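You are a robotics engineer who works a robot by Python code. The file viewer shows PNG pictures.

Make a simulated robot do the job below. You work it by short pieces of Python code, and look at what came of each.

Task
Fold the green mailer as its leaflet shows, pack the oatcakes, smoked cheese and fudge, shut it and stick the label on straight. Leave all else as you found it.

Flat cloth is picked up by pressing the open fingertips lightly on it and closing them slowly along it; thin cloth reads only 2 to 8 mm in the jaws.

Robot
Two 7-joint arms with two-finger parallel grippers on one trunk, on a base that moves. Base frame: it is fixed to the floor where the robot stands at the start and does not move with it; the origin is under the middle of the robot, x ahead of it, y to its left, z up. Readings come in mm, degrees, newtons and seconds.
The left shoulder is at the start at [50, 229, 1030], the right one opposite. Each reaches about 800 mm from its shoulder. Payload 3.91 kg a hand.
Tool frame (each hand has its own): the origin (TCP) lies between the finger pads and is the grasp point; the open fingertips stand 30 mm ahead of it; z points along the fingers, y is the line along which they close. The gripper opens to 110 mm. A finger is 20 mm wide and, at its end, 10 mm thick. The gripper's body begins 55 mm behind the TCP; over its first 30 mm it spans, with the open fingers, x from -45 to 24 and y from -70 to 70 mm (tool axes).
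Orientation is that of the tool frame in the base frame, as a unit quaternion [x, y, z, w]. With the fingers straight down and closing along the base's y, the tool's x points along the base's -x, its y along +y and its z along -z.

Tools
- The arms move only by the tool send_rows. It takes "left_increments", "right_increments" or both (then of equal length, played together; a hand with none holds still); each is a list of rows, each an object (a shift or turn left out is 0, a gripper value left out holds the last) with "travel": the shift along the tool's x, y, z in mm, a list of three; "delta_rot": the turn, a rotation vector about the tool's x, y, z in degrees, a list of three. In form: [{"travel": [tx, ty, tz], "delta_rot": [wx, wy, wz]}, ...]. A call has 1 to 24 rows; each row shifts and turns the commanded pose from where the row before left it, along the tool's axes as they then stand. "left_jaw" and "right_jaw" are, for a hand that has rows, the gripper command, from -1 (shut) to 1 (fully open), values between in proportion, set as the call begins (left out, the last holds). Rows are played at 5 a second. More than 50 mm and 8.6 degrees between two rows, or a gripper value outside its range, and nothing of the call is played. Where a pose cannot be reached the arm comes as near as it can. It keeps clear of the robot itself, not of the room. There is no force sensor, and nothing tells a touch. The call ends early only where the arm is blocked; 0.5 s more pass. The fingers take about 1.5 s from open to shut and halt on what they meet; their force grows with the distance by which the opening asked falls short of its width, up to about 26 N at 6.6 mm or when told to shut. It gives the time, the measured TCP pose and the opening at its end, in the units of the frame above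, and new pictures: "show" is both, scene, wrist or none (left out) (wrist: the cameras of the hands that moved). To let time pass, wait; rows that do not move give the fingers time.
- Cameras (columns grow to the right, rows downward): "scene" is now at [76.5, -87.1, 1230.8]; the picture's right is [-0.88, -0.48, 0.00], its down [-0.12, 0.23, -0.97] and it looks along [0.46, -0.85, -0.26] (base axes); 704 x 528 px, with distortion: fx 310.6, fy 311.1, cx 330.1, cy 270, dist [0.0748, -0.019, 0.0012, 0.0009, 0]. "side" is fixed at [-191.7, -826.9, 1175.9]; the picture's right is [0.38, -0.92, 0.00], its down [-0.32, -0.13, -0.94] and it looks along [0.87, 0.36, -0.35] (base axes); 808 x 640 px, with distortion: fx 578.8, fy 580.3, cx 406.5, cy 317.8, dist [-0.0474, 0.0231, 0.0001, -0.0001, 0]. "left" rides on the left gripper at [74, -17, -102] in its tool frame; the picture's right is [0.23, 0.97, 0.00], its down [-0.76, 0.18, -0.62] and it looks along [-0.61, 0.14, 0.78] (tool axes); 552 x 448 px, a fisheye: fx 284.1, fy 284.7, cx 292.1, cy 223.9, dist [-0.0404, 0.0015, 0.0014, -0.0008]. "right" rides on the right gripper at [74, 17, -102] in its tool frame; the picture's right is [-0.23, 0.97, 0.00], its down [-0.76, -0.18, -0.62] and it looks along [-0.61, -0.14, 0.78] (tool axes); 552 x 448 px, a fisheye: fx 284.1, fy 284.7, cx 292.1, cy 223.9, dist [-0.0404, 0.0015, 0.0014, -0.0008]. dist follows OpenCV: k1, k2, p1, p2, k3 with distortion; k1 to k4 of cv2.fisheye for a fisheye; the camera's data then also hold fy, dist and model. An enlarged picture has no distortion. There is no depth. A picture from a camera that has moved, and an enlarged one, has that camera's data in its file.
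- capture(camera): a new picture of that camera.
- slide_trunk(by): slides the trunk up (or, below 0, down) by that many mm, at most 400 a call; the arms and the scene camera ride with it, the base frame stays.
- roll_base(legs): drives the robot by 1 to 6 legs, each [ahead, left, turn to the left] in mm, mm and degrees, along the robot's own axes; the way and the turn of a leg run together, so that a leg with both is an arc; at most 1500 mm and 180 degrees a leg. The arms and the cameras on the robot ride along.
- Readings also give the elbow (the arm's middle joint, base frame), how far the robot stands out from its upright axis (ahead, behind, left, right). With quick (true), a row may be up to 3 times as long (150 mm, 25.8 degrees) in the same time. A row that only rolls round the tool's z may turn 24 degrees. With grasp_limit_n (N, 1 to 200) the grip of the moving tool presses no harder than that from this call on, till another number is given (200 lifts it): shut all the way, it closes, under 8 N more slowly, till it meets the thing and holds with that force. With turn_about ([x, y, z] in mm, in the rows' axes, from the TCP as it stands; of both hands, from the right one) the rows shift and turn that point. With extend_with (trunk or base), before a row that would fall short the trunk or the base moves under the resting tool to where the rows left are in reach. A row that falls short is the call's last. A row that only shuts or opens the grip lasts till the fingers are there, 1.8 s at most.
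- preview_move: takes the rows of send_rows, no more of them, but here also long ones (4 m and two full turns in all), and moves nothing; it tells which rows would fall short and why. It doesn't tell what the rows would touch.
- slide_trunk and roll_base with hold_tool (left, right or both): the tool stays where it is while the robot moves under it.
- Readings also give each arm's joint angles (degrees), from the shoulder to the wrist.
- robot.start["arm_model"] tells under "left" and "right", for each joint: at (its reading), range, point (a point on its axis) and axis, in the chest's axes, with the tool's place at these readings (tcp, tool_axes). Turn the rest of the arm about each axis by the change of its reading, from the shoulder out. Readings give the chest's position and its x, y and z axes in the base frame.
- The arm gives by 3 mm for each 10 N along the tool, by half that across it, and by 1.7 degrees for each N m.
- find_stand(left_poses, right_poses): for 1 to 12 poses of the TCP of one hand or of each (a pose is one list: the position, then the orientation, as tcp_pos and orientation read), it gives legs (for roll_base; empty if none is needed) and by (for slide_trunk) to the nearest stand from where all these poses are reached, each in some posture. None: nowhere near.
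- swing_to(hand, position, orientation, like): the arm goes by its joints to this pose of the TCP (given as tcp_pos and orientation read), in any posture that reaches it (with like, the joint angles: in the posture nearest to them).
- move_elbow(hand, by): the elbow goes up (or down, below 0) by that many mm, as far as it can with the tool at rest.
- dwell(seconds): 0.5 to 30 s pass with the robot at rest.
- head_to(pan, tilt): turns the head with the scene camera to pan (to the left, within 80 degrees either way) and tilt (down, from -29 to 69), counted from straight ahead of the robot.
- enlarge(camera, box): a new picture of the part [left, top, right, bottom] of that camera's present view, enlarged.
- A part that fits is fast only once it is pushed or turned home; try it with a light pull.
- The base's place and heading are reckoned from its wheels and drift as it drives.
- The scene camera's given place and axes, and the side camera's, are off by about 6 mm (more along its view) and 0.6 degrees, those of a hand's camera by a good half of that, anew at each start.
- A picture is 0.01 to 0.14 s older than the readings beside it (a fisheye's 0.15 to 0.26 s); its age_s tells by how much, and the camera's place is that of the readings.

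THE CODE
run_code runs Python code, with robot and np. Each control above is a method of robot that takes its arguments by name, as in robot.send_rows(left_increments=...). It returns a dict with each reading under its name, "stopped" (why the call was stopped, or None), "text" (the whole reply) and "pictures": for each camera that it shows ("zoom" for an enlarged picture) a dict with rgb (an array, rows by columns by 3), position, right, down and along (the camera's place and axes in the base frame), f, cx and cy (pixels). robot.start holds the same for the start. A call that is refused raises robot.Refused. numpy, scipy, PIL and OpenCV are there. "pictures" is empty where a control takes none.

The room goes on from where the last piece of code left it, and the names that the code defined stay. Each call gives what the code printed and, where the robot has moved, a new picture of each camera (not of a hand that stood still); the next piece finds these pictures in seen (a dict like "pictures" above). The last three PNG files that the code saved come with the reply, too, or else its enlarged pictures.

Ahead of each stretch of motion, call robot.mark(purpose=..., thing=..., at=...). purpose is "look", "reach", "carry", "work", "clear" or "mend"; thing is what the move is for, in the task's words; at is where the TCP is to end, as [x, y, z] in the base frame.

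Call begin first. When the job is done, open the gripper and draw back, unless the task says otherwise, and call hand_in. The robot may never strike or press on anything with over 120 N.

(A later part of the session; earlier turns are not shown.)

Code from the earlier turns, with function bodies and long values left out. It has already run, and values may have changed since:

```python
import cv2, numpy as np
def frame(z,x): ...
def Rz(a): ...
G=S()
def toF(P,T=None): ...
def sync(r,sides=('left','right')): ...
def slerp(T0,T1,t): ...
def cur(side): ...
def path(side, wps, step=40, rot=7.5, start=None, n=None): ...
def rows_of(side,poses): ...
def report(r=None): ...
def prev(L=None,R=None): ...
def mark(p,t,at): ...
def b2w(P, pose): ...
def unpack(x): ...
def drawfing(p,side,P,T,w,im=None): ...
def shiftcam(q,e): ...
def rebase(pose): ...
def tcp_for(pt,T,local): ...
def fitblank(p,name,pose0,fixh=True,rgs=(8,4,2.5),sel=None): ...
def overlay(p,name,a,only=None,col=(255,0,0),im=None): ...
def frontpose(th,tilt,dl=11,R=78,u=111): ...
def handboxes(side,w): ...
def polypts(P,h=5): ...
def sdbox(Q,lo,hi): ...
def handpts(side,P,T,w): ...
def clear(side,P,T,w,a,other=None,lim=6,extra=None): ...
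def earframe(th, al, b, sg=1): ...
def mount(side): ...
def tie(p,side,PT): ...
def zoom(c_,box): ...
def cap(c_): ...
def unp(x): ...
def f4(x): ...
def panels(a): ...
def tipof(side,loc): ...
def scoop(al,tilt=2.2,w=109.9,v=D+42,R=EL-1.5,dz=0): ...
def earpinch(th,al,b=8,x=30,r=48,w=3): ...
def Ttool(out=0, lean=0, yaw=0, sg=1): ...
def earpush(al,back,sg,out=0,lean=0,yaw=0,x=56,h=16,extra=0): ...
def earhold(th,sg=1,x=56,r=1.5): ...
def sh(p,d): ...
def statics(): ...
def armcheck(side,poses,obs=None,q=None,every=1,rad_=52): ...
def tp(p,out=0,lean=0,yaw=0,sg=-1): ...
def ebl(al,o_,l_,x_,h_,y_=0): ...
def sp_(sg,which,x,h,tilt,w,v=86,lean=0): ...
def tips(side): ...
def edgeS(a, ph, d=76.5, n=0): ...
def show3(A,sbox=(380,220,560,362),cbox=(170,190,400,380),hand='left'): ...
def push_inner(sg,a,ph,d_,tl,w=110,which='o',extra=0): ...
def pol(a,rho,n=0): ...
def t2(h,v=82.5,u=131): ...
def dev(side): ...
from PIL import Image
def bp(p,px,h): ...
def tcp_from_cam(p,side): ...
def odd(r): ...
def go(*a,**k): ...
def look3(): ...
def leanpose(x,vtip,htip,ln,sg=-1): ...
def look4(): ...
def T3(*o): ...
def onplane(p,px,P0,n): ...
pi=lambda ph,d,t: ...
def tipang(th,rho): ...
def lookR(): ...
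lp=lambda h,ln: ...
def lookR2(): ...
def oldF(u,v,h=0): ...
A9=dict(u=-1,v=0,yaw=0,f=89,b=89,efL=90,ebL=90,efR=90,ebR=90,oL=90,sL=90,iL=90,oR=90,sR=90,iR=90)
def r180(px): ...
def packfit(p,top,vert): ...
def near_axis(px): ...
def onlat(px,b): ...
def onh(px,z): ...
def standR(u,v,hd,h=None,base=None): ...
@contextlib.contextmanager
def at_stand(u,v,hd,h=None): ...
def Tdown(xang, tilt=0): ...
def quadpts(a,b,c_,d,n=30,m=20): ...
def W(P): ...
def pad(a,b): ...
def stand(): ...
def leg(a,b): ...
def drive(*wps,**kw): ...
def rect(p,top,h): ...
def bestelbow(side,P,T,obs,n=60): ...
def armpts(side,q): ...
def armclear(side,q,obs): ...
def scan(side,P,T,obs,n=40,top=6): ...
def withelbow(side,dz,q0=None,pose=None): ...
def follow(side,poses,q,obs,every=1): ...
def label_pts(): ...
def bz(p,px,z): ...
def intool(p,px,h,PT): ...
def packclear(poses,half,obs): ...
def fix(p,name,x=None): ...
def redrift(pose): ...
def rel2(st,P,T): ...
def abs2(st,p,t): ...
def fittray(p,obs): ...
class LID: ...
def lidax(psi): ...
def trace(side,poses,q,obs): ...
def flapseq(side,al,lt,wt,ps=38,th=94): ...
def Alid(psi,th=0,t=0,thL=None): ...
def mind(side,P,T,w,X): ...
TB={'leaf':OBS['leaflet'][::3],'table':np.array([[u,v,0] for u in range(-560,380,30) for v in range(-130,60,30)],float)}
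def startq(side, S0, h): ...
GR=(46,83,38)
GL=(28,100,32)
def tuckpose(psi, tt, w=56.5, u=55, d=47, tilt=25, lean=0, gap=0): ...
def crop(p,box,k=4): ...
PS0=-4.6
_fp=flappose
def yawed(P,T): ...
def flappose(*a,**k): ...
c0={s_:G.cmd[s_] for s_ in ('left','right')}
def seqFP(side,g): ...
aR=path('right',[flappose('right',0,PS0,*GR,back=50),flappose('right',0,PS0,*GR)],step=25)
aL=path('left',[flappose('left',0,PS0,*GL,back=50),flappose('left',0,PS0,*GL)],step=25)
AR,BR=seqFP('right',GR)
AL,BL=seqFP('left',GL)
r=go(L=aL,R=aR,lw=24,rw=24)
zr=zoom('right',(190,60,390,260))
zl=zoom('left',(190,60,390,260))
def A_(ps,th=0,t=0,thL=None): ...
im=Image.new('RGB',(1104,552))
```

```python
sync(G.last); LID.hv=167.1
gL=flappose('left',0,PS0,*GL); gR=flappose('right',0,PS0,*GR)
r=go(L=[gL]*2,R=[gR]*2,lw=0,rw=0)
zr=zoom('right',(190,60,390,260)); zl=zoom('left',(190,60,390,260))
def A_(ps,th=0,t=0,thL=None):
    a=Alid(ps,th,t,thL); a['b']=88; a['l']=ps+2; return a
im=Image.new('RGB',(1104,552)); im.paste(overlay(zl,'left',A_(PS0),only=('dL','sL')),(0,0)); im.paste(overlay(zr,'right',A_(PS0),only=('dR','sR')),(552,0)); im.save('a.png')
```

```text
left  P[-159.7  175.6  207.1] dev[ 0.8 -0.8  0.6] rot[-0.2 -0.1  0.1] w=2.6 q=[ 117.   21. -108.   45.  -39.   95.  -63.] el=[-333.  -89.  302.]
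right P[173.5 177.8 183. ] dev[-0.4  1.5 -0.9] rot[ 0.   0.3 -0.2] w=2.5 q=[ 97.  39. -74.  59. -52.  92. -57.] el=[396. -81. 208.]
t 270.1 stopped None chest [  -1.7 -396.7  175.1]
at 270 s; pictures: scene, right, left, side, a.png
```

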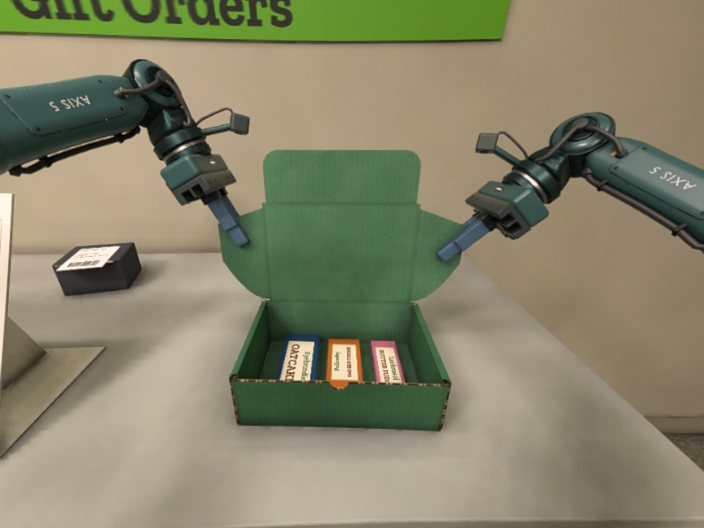

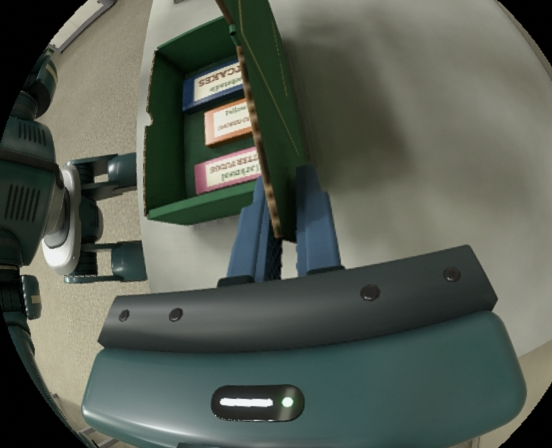

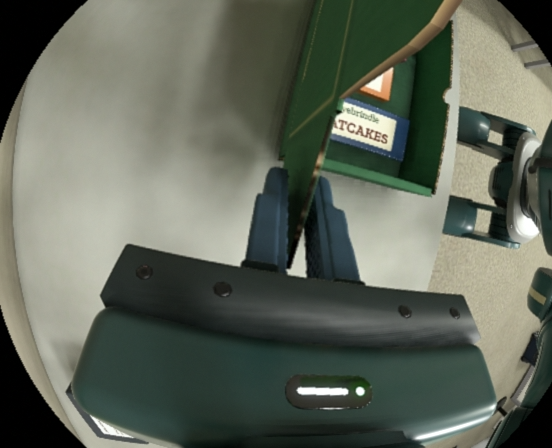

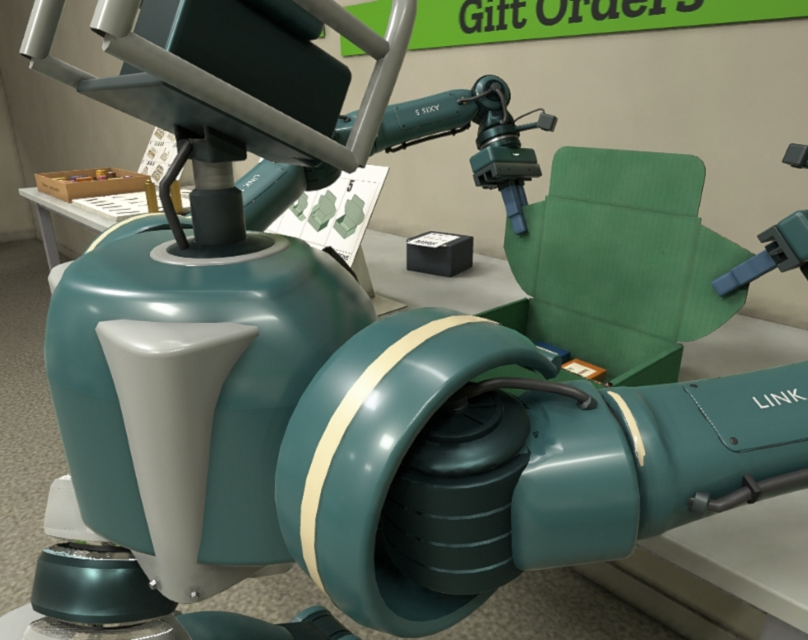

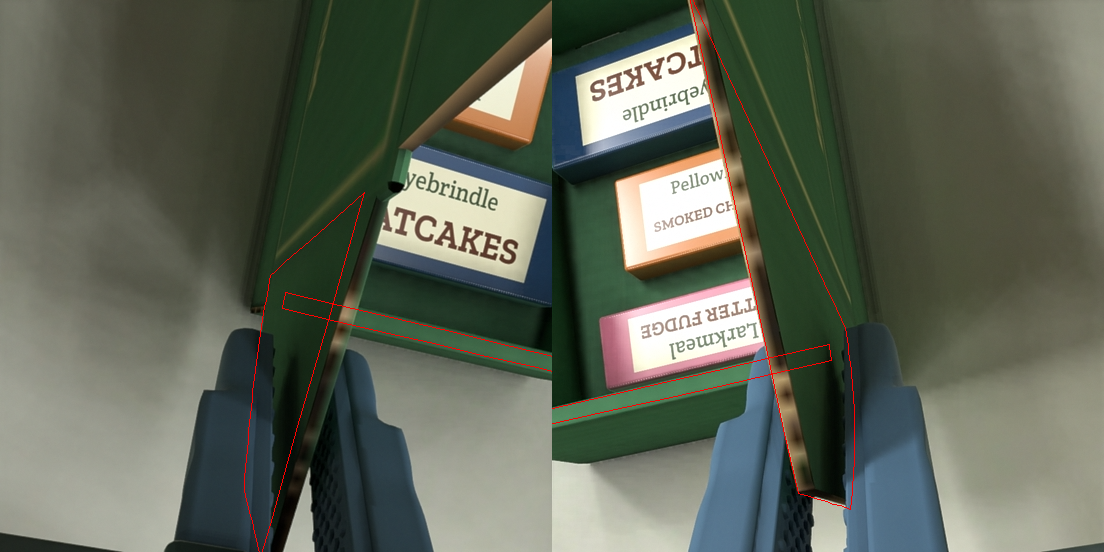

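```python
AR,BR=seqFP('right',GR); AL,BL=seqFP('left',GL)
mark('work','dust flaps of the lid',AR[-1][0])
r=go(L=AL,R=AR)
zs=zoom('scene',(200,190,480,440)); overlay(zs,'scene',A_(PS0,95),only=('dL','dR','sL','sR','front')).save('a.png')
```

```text
left  P[-109.5  131.2  210.6] dev[0.7 0.3 0.4] rot[-0. -0.  0.] w=2.3 q=[ 142.   16. -126.   84.  -59.   70.   56.] el=[-311. -161.  404.]
right P[110.3 116.8 187.5] dev[ 0.8 -0.1 -1.2] rot[ 0.2 -0.1  0.3] w=2.4 q=[ 119.   36.  -94.  109. -104.   87.   79.] el=[ 383. -103.  297.]
t 273.2 stopped None chest [  -2.4 -395.7  172.4]
at 273 s; pictures: scene, right, left, side, a.png
```

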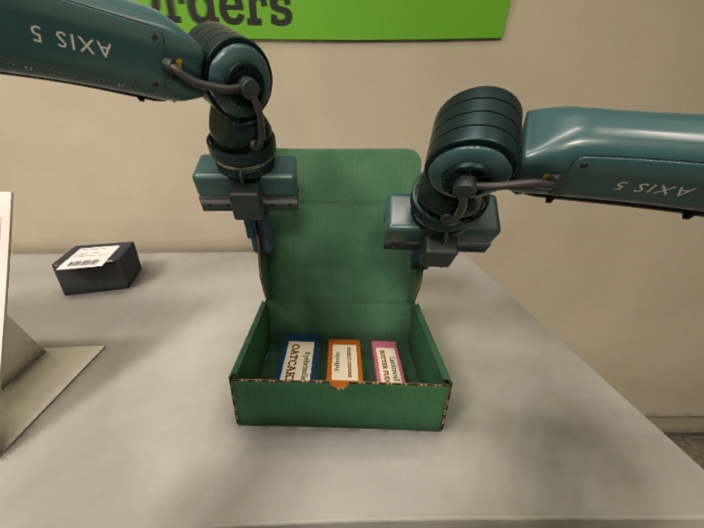

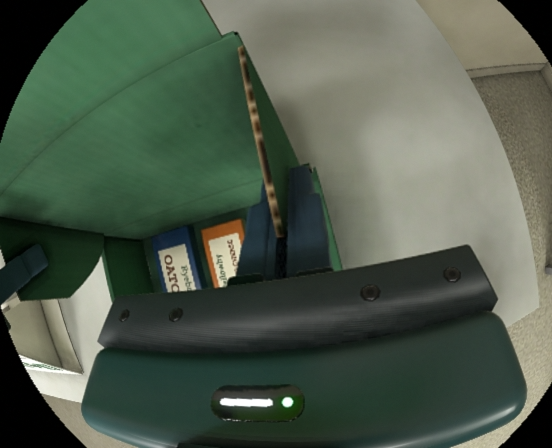

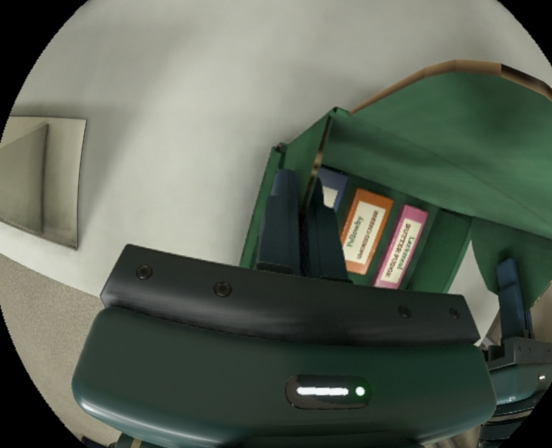

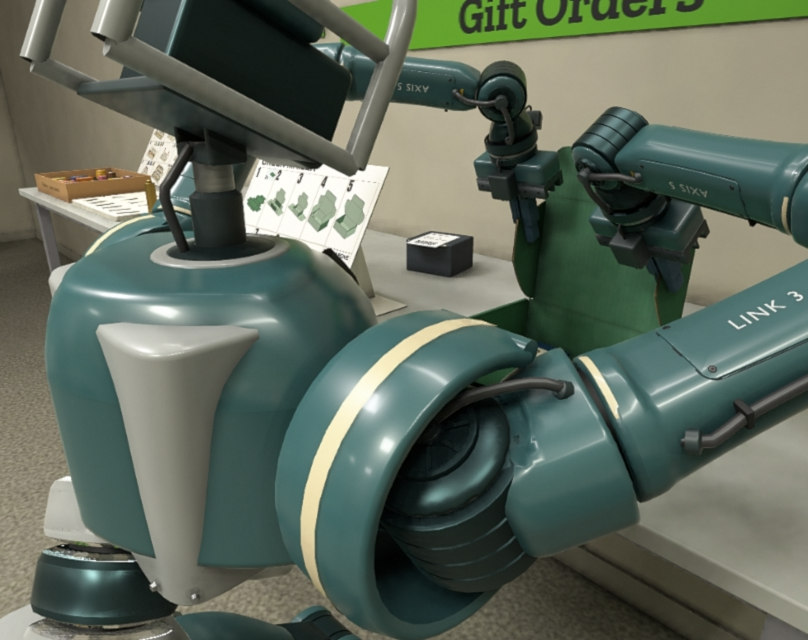

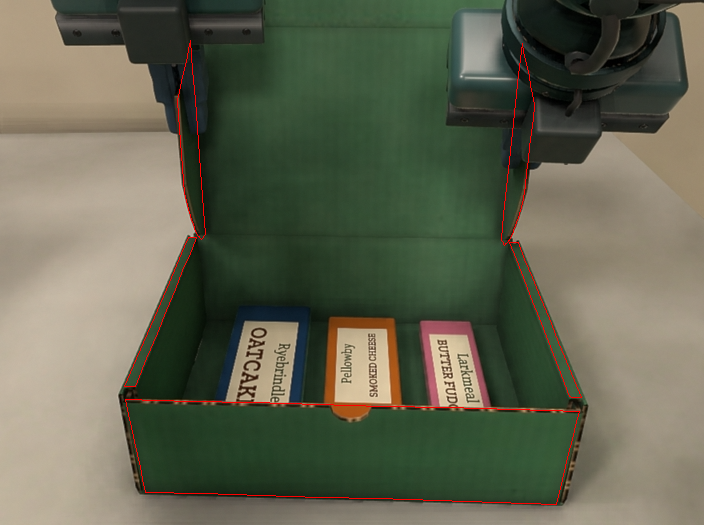

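```python
BR=[flappose('right',th,ps,*GR) for ps,th in ((0,95),(5,95),(10,95),(15,94),(20,93.5),(25,92.5),(29,91),(33,89.5))]
BL=[flappose('left',th,ps,*GL) for ps,th in ((0,95),(5,95),(10,95),(15,94),(20,93.5),(25,92.5),(29,91),(33,89.5))]
t=robot.preview_move(left_increments=rows_of('left',BL),right_increments=rows_of('right',BR))['text']; print(t)
if 'every row' in t:
    mark('work','lid',BR[-1][0])
    r=go(L=BL,R=BR)
    zs=zoom('scene',(200,190,480,440)); overlay(zs,'scene',A_(33,89.5),only=('dL','dR','sL','sR','front','tuck')).save('a.png')
```

```text
every row is in reach
left  P[-112.8   58.5  164.2] dev[ 1.4 -0.5  2.8] rot[ 0.2 -0.2  0.1] w=2.2 q=[ 144.   28. -126.  132. -123.   65.  112.] el=[-368. -184.  397.]
right P[116.6  60.9 135.7] dev[ 1.1 -0.2  0.7] rot[-0.1 -0.   0. ] w=2.4 q=[ 112.   40. -112.  142. -162.   95.  109.] el=[ 403. -100.  260.]
t 275.3 stopped None chest [  -2.7 -396.6  173.7]
at 275 s; pictures: scene, right, left, side, a.png
```

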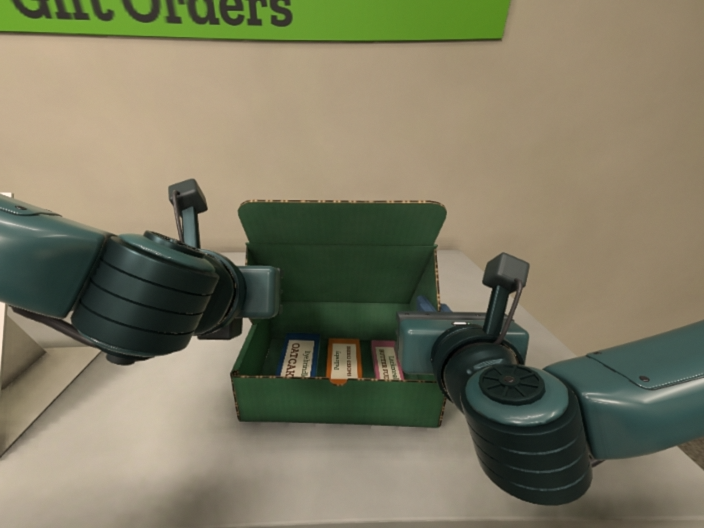

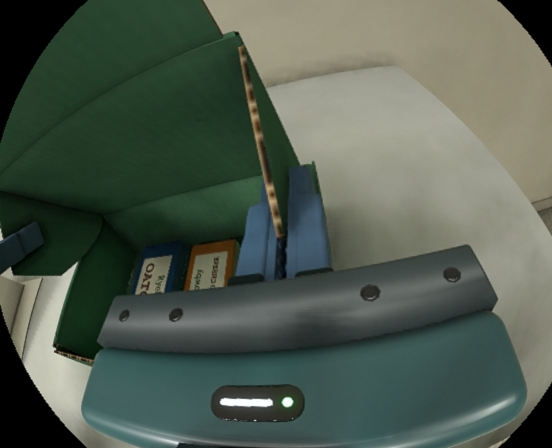

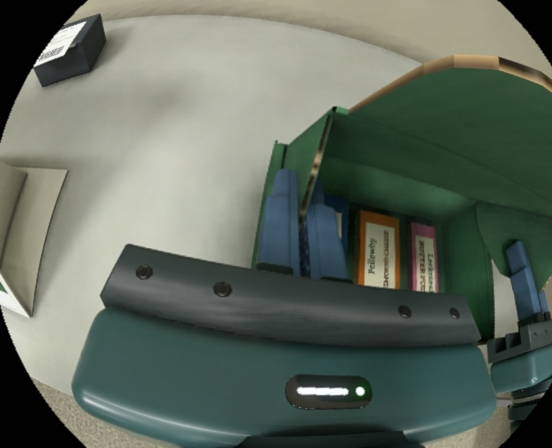

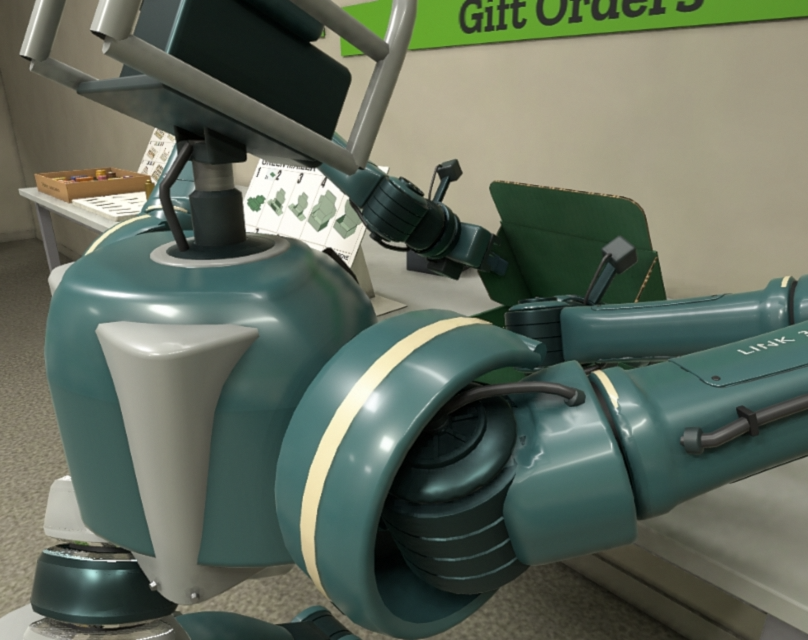

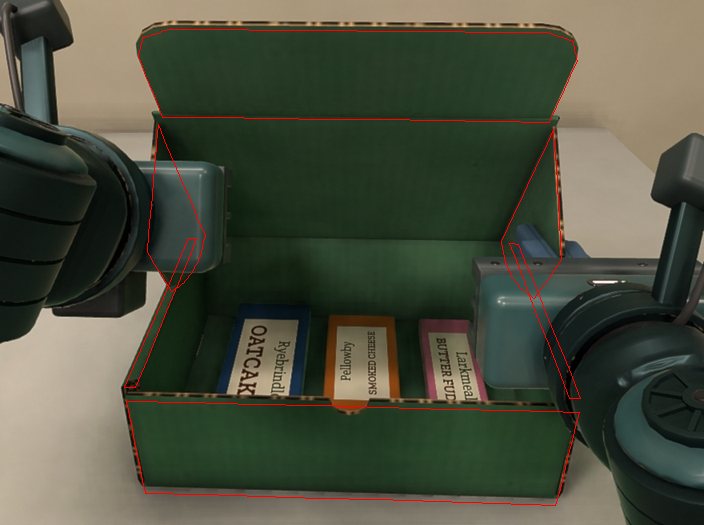

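```python
zr=zoom('right',(10,180,200,370)); zl=zoom('left',(400,170,552,350)); zl2=zoom('left',(220,90,380,280)); zr2=zoom('right',(230,120,360,280))
im=Image.new('RGB',(1104,1104)); a=A_(33,89.5)
im.paste(overlay(zr,'right',a,only=('dL','sL','front')),(0,0)); im.paste(overlay(zl,'left',a,only=('dR','sR','front')),(552,0)); im.paste(overlay(zl2,'left',a,only=('sL',)),(0,552)); im.paste(overlay(zr2,'right',a,only=('sR',)),(552,552)); im.save('a.png')
im=Image.new('RGB',(1104,552)); im.paste(Image.fromarray(zr['rgb']).point(lambda x:min(255,int(255*(x/255)**0.6))),(0,0)); im.paste(Image.fromarray(zl['rgb']).point(lambda x:min(255,int(255*(x/255)**0.6))),(552,0)); im.save('b.png')
```

```text
at 275 s; pictures: a.png, b.png
```

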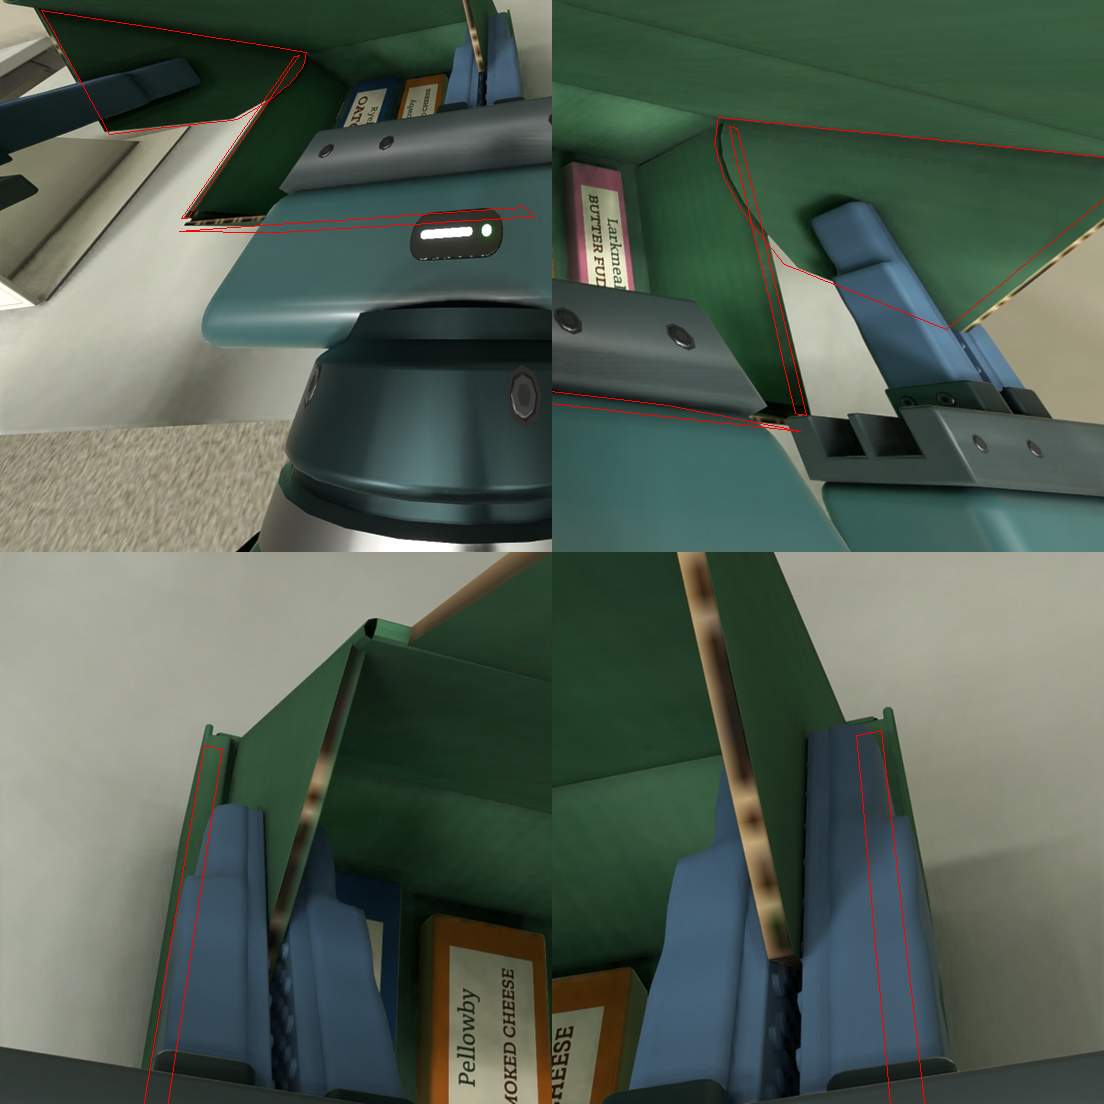

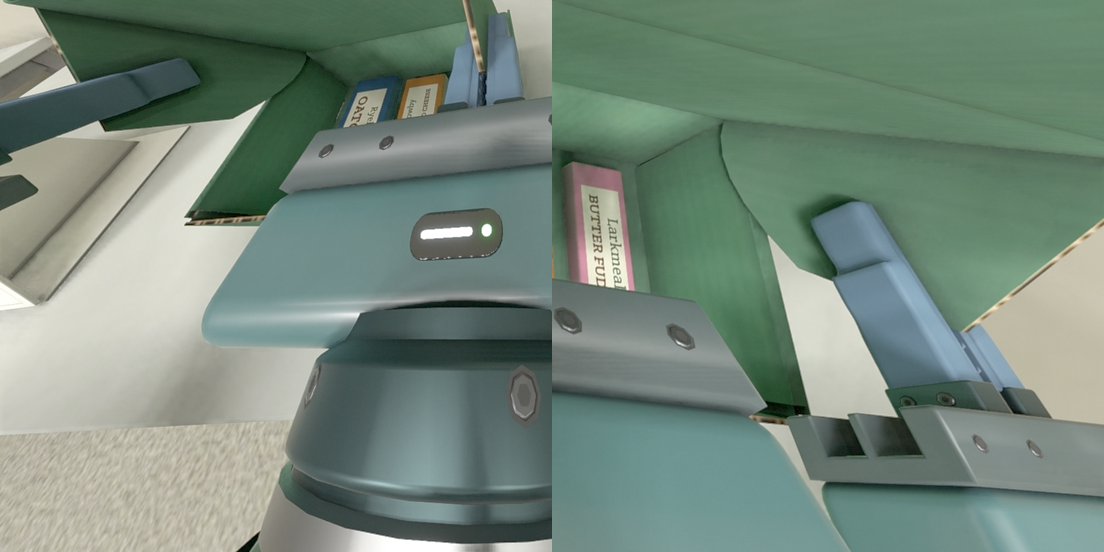

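```python
S_,R_,L_=fix(zs,'scene'),fix(zr,'right'),fix(zl,'left')
print('FL top',T3((S_,127,394),(R_,189,224)))
print('bottom L,R',bp(S_,(143,487),1),bp(S_,(560,499),1))
L2=fix(zl2,'left'); print('lid corner L',T3((S_,154,114),(L2,371,629-552)))
print('spine back L',[bp(L2,(209,727-552),h) for h in (81,83,85)])
zq=fix(zoom('side',(470,150,690,330)),'side'); 
overlay(zoom('side',(470,150,690,330)),'side',A_(33,89.5),only=('tuck','lid')).save('a.png')
def tuckposeY(*a,**k): return yawed(*tuckpose(*a,**k))
b=flappose('left',89.5,33,*GL,back=72); t0=tuckposeY(33,0,w=64,gap=10)
S2=path('left',[b,((-150,5,245),slerp(b[1],t0[1],.3)),((-165,70,305),slerp(b[1],t0[1],.7)),((-70,100,305),t0[1]),t0],step=40,rot=8.3)
oth=('right',*cur('right'),3)
for i,(P,T) in enumerate(S2): print(i,P.round(),clear('left',P,T,24 if i<3 else 64,A_(33,88),other=oth,lim=16))
FT=[tuckposeY(33,t,w=64) for t in np.linspace(0,102,9)]
q=follow('left',S2+FT,np.array(G.last['left_joint angles']),TB,3)
prev(L=S2+FT)
```

```text
FL top (array([-123.4,    1.7,   78.4]), [1.2, 1.2])
bottom L,R [-125.6    5.2    1. ] [126.4   5.2   1. ]
lid corner L (array([-113.2,   78.5,  216.4]), [0.6, 0.6])
spine back L [array([-124.5,  169.4,   81. ]), array([-124.6,  167.8,   83. ]), array([-124.7,  166.1,   85. ])]
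0 [-114.   27.  179.] f+/dL:12 f-/dL:9
1 [-114.   -4.  196.] 
2 [-123.   -2.  208.] 
3 [-132.    0.  221.] 
4 [-141.    3.  233.] 
5 [-150.    5.  245.] 
6 [-153.   18.  257.] 
7 [-156.   31.  269.] 
8 [-159.   44.  281.] f+/tuck:13
9 [-162.   57.  293.] f+/tuck:14
10 [-165.   70.  305.] 
11 [-141.   78.  305.] f+/tuck:10
12 [-118.   85.  305.] f+/tuck:3
13 [-94.  92. 305.] f+/tuck:7
14 [-70. 100. 305.] f+/tuck:13
15 [-40. 102. 302.] f+/tuck:12
16 [ -9. 103. 298.] f+/tuck:12
17 [ 21. 105. 295.] f+/tuck:11
18 [ 52. 106. 292.] f+/tuck:11
0 [-114.   27.  179.] err 0.0 [ 149.   29. -123.  136. -118.   67.  112.] [-374. -205.  407.] {'leaf': 253, 'table': 216}
3 [-132.    0.  221.] err 0.0 [ 156.   44. -119.  137. -102.   59.   82.] [-439. -255.  384.] {'leaf': 271, 'table': 224}
6 [-153.   18.  257.] err 0.0 [ 151.   53. -114.  123.  -77.   56.   33.] [-475. -259.  344.] {'leaf': 239, 'table': 224}
9 [-162.   57.  293.] err 0.0 [ 140.   48. -105.   99.  -56.   69.   -8.] [-456. -217.  341.] {'leaf': 199, 'table': 224}
12 [-118.   85.  305.] err 0.0 [ 132.   32. -100.   76.  -45.   83.  -31.] [-390. -156.  354.] {'leaf': 178, 'table': 219}
15 [-40. 102. 302.] err 0.0 [127.  14. -98.  56. -42.  93. -43.] [-297. -112.  357.] {'leaf': 178, 'table': 214}
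18 [ 52. 106. 292.] err 0.0 [126.  -1. -98.  44. -42.  91. -41.] [-216. -100.  352.] {'leaf': 208, 'table': 211}
21 [ 52.  83. 272.] err 0.0 [126.   5. -98.  58. -42.  85. -35.] [-248. -102.  355.] {'leaf': 193, 'table': 212}
24 [ 52.  68. 242.] err 0.0 [125.   9. -99.  68. -43.  79. -32.] [-269. -101.  351.] {'leaf': 180, 'table': 211}
27 [ 52.  78. 214.] err 0.0 [ 123.    9. -100.   70.  -45.   76.  -33.] [-271.  -94.  339.] {'leaf': 167, 'table': 207}
every row is in reach
at 275 s; pictures: scene, side, a.png
```

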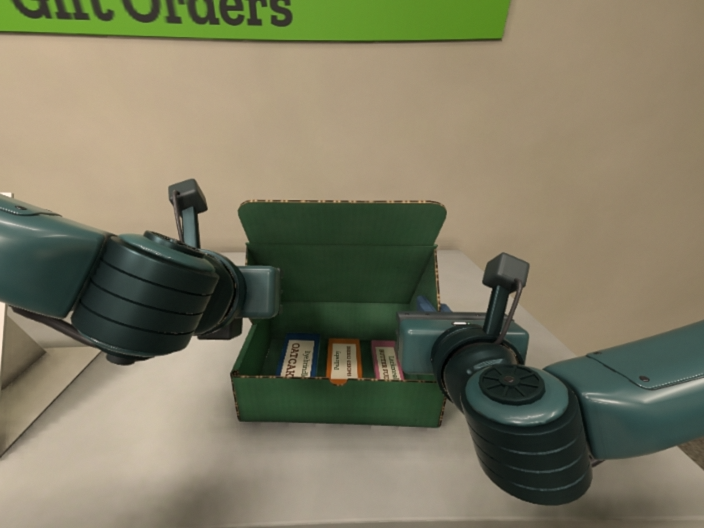

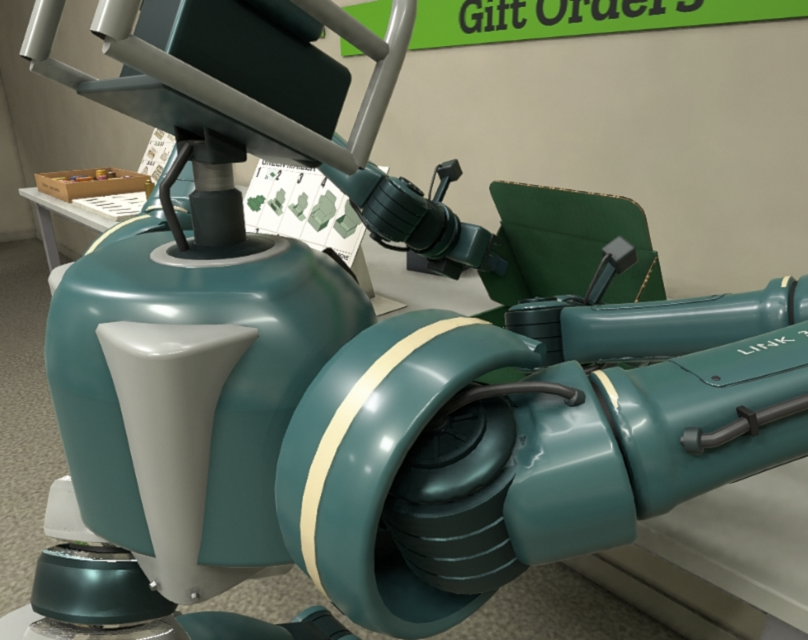

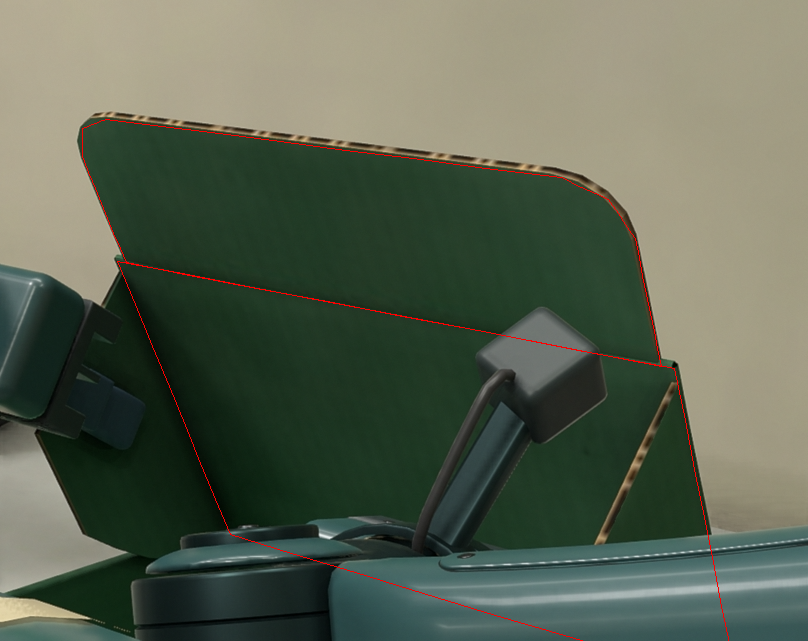

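```python
t0=tuckposeY(33,0,w=64,gap=12)
S2=[cur('left')]+path('left',[(b[0],b[1],25),((-158,10,245),slerp(b[1],t0[1],.3)),((-178,85,298),slerp(b[1],t0[1],.75)),((-95,112,300),t0[1]),(t0[0],t0[1],45)],step=40,rot=8.3)
for i,(P,T) in enumerate(S2):
    m=clear('left',P,T,30 if i<2 else 64,A_(33,88),other=oth,lim=14)
    if m: print(i,P.round(),m)
print(len(S2))
mark('reach','tuck flap of the lid',t0[0])
r=go(L=S2,lw=64)
zs=zoom('scene',(200,150,480,440)); overlay(zs,'scene',A_(33,88),only=('dL','dR','sL','sR','front','tuck')).save('a.png')
```

```text
0 [-114.   59.  161.] f-/dL:12 F-/dL:12
1 [-114.   38.  173.] f-/dL:12
15 [-123.  103.  299.] f+/tuck:13
20 [ 52. 108. 293.] f+/tuck:13
21
left  P[ 52.3 108.2 292.7] dev[ 0.6  0.3 -0.1] rot[-0.1  0.1 -0. ] w=63.8 q=[125.  -2. -96.  42. -43.  92. -41.] el=[-214.  -98.  352.]
right P[116.6  60.8 135.8] dev[ 1.1 -0.4  0.8] rot[-0.1 -0.   0.2] w=2.4 q=[ 112.   41. -112.  142. -162.   94.  109.] el=[ 403. -100.  260.]
t 280.8 stopped None chest [  -2.8 -396.7  173.2]
at 281 s; pictures: scene, left, side, a.png
```

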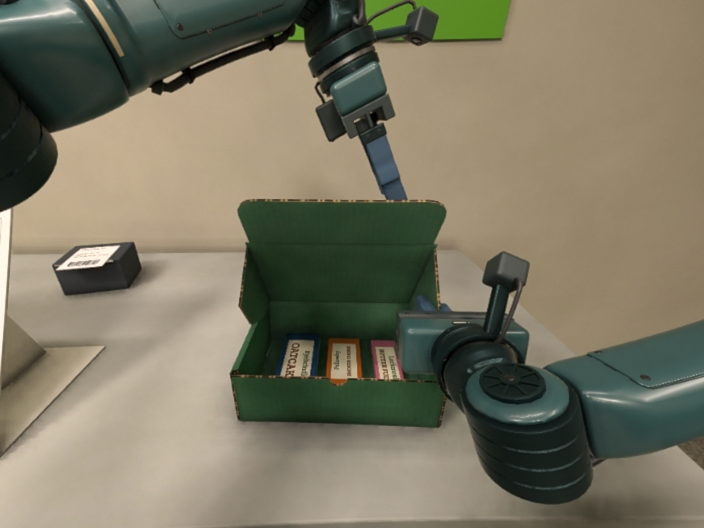

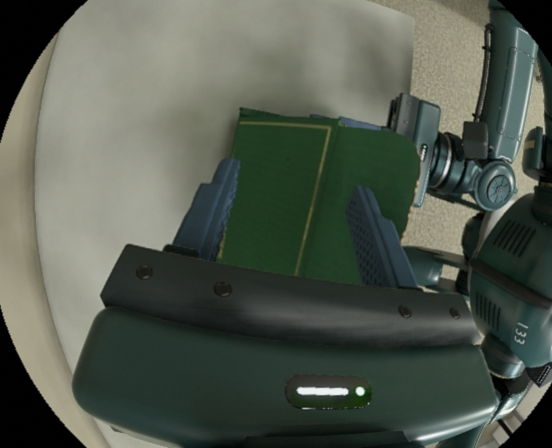

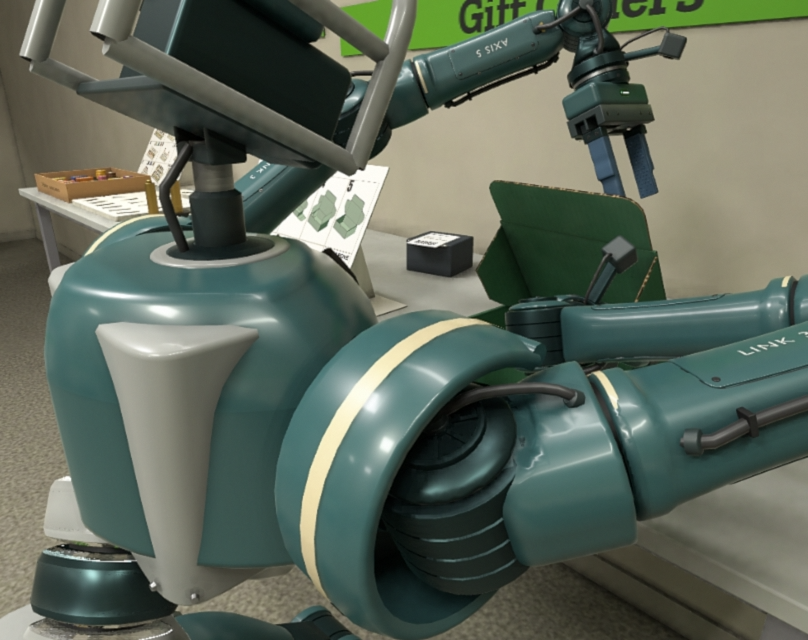

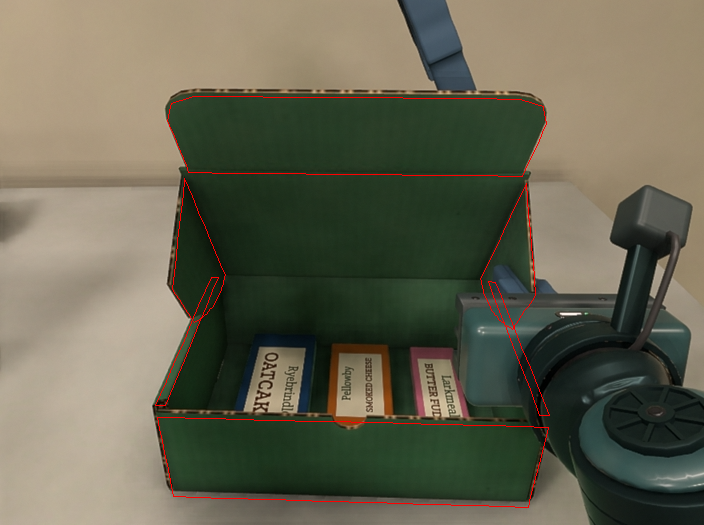

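```python
FT=[tuckposeY(33,t,w=64) for t in np.linspace(0,102,11)]
mark('work','tuck flap of the lid',FT[-1][0])
r=go(L=FT)
zs=zoom('scene',(200,150,480,440)); overlay(zs,'scene',A_(33,88,102),only=('tuck',)).save('a.png')
zr=zoom('right',(60,0,400,300)); overlay(zr,'right',A_(33,88,102),only=('tuck',)).save('b.png')
zq=zoom('side',(470,150,690,330)); overlay(zq,'side',A_(33,89.5,102),only=('tuck',)).save('c.png')
```

```text
left  P[ 53.1  76.9 217.8] dev[ 1.3 -1.1  4. ] rot[-0.4 -0.1 -0. ] w=64.3 q=[123.   9. -99.  70. -45.  77. -32.] el=[-269.  -93.  338.]
right P[116.3  60.7 135.5] dev[ 0.8 -0.5  0.5] rot[-0.2  0.1  0.3] w=2.4 q=[ 112.   41. -112.  142. -162.   94.  109.] el=[ 403. -100.  260.]
t 283.4 stopped None chest [  -2.8 -396.9  173.3]
at 284 s; pictures: scene, left, side, a.png, b.png, c.png
```

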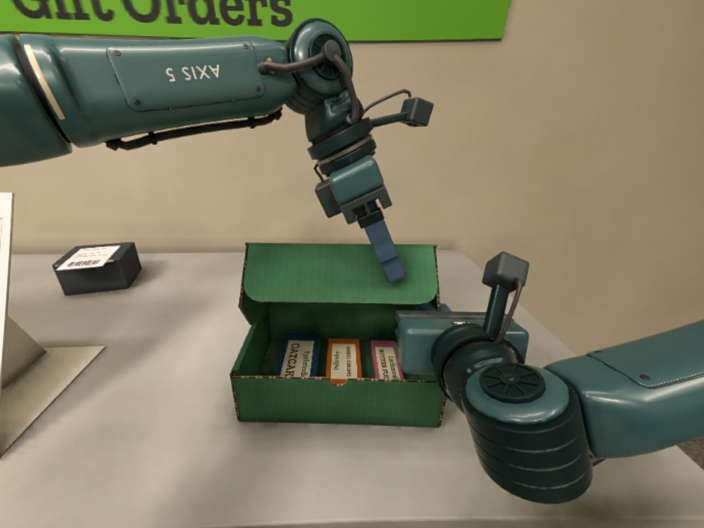

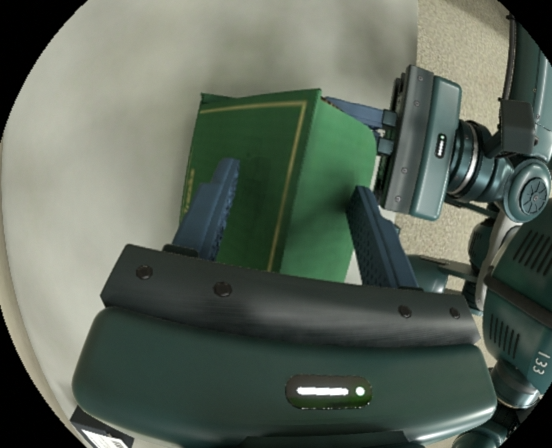

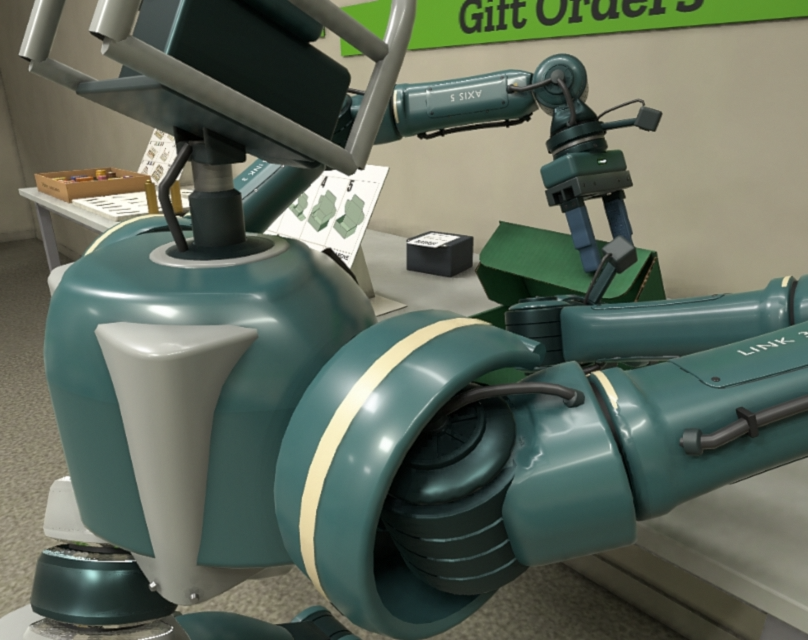

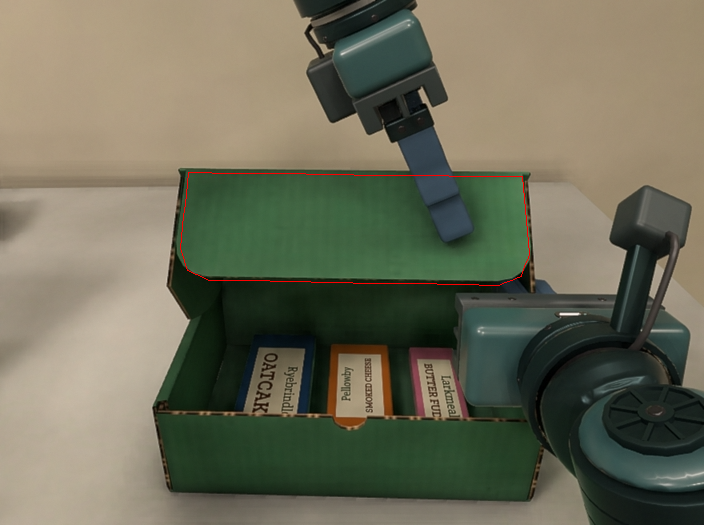

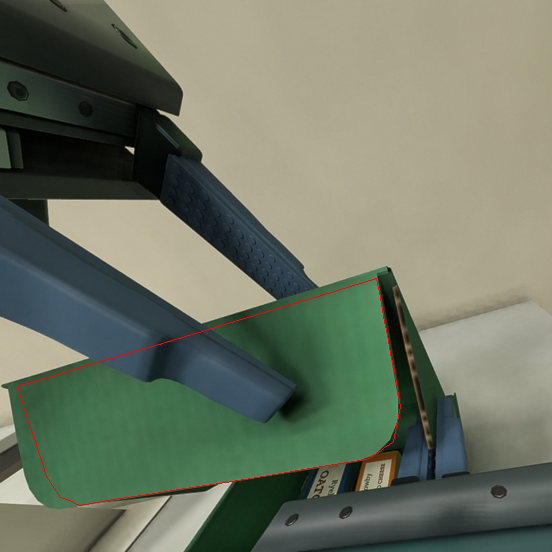

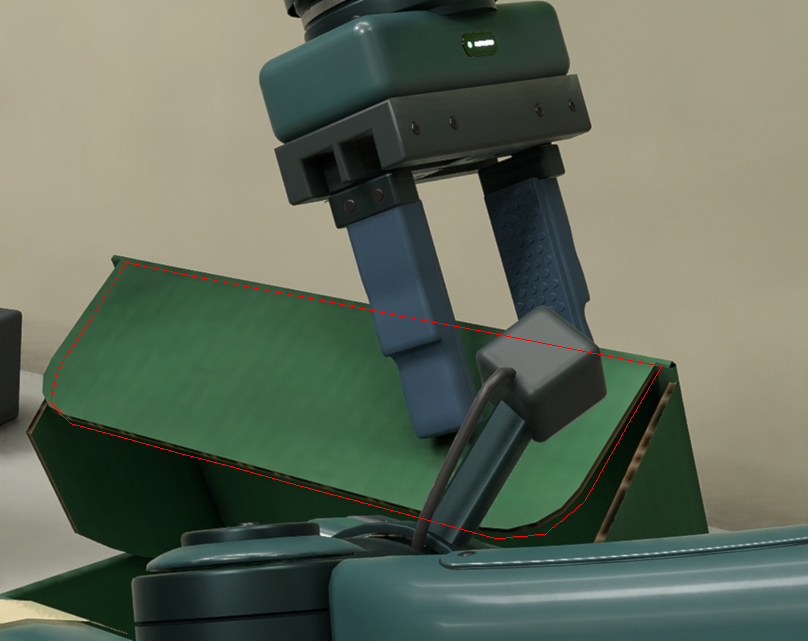

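```python
def Tel(el,yaw=0):
    a=np.radians(el); return Rz(yaw)@frame((0,np.cos(a),-np.sin(a)),(0,np.sin(a),np.cos(a)))
def tipP(tip,T): return (np.array(tip,float)-30*T[:,2],T)
P,T=cur('right'); print(P+30*T[:,2])
u_=115.5
XR=path('right',[tipP((u_,74,112),Tel(25)),tipP((u_,50,103),Tel(38)),tipP((135,30,118),Tel(44)),tipP((215,45,140),Tel(55,15)),tipP((270,50,150),Tel(62,25))],step=35,rot=7)
Aq=A_(33,88,106); Aq2=dict(A9,v=5)
tr={k:polypts(panels(Aq2)[k])+np.array([0,0,1.5]) for k in ('sR','front')}
LV=tuckposeY(33,104,w=56)
for i,(P,T) in enumerate(XR): print(i,P.round(),clear('right',P,T,18,Aq,other=('left',*LV,56),lim=14,extra=tr))
q=follow('right',XR,np.array(G.last['right_joint angles']),TB,2)
prev(R=XR)
print(LV[0],cur('left')[0], clear('left',*LV,56,A_(33,88,104),lim=8))
```

```text
[115.13  90.63 129.31]
0 [115.  56. 132.] F-/tuck:8 f+/dR:7 f-/dR:8 F+/dR:7 F-/dR:8
1 [115.  52. 128.] F-/tuck:10 f+/dR:7 f-/dR:8 F+/dR:7 F-/dR:8
2 [116.  47. 125.] F-/tuck:13 f+/dR:7 f-/dR:8 F+/dR:7 F-/dR:8
3 [116.  37. 123.] f+/sR:13 f+/dR:7 f-/dR:8 F+/dR:9 F-/dR:10
4 [116.  26. 121.] f+/oR:11 f+/sR:10 f+/iR:12 f+/dR:9 f-/dR:10
5 [135.   8. 139.] f-/dR:13
6 [163.  15. 147.] 
7 [191.  22. 156.] 
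8 [219.  28. 165.] 
9 [248.  33. 171.] 
10 [276.  37. 176.] 
0 [115.  56. 132.] err 0.0 [ 113.   41. -110.  142. -155.   93.  108.] [ 406. -104.  264.] {'leaf': 470, 'table': 128}
2 [116.  47. 125.] err 0.0 [ 114.   42. -106.  141. -142.   91.  105.] [ 409. -108.  269.] {'leaf': 473, 'table': 151}
4 [116.  26. 121.] err 0.0 [ 117.   43. -100.  139. -123.   88.  100.] [ 414. -116.  278.] {'leaf': 478, 'table': 184}
6 [163.  15. 147.] err 0.0 [ 120.   57.  -94.  137. -104.   83.   79.] [ 468. -170.  266.] {'leaf': 539, 'table': 193}
8 [219.  28. 165.] err 0.0 [121.  69. -92. 128. -90.  81.  49.] [ 502. -216.  240.] {'leaf': 606, 'table': 193}
10 [276.  37. 176.] err 0.0 [121.  73. -90. 117. -79.  86.  23.] [ 513. -237.  228.] {'leaf': 634, 'table': 195}
every row is in reach
[ 51.87  75.08 212.65] [ 51.85  77.93 213.83] f-/lid:1 f+/tuck:1
at 284 s; pictures: scene, side
```

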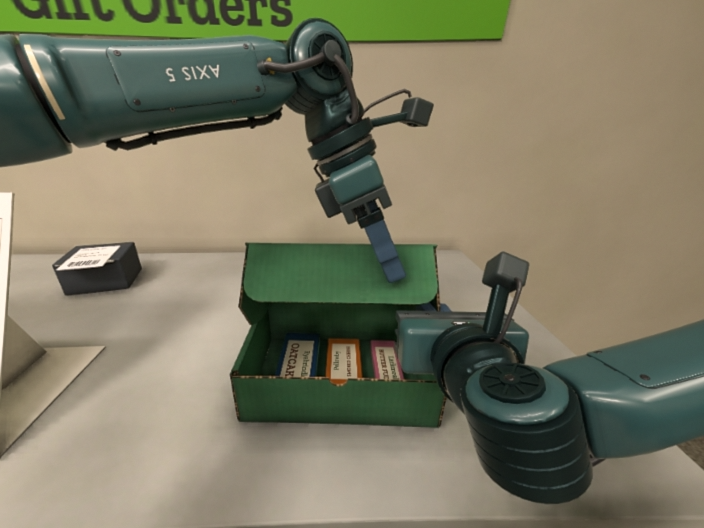

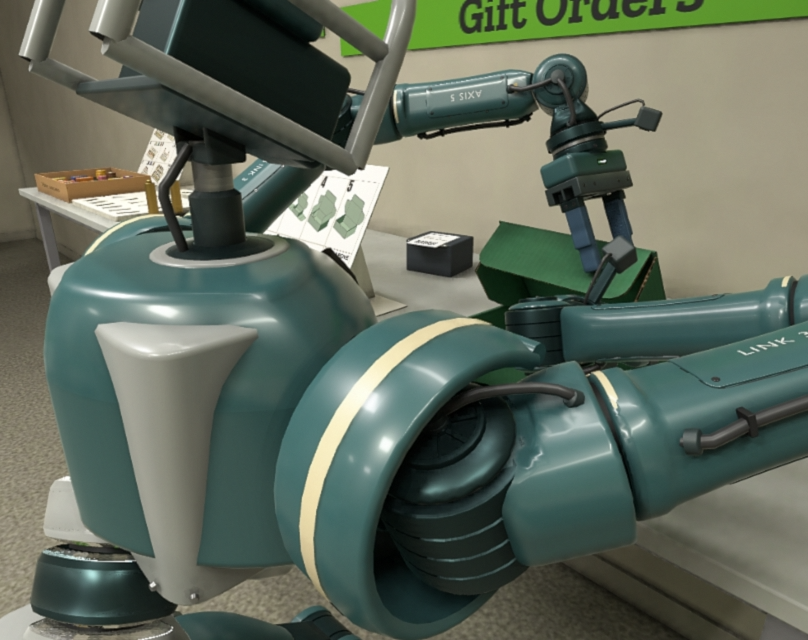

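```python
tg=(np.array([51.9,76.0,209.5]),cur('left')[1])
mark('work','tuck flap of the lid',tg[0])
r=go(L=path('left',[tg],n=2),lw=55)
zr=zoom('right',(60,0,400,300)); overlay(zr,'right',A_(33,88,104),only=('tuck',)).save('b.png')
zq=zoom('side',(470,150,690,330)); overlay(zq,'side',A_(33,89.5,104),only=('tuck',)).save('c.png')
zl=zoom('left',(150,70,420,290)); overlay(zl,'left',A_(33,88,104),only=('tuck','lid')).save('a.png')
```

```text
left  P[ 54.   75.4 212.4] dev[ 2.1 -0.6  2.9] rot[-0.1 -0.2 -0.1] w=56.6 q=[122.   9. -99.  71. -46.  76. -32.] el=[-273.  -92.  336.]
right P[116.4  61.1 135.2] dev[ 1.  -0.1  0.2] rot[-0.1 -0.   0. ] w=2.4 q=[ 112.   40. -112.  142. -162.   95.  109.] el=[ 403. -100.  260.]
t 285.0 stopped None chest [  -2.8 -396.7  173.3]
at 285 s; pictures: scene, left, side, b.png, c.png, a.png
```

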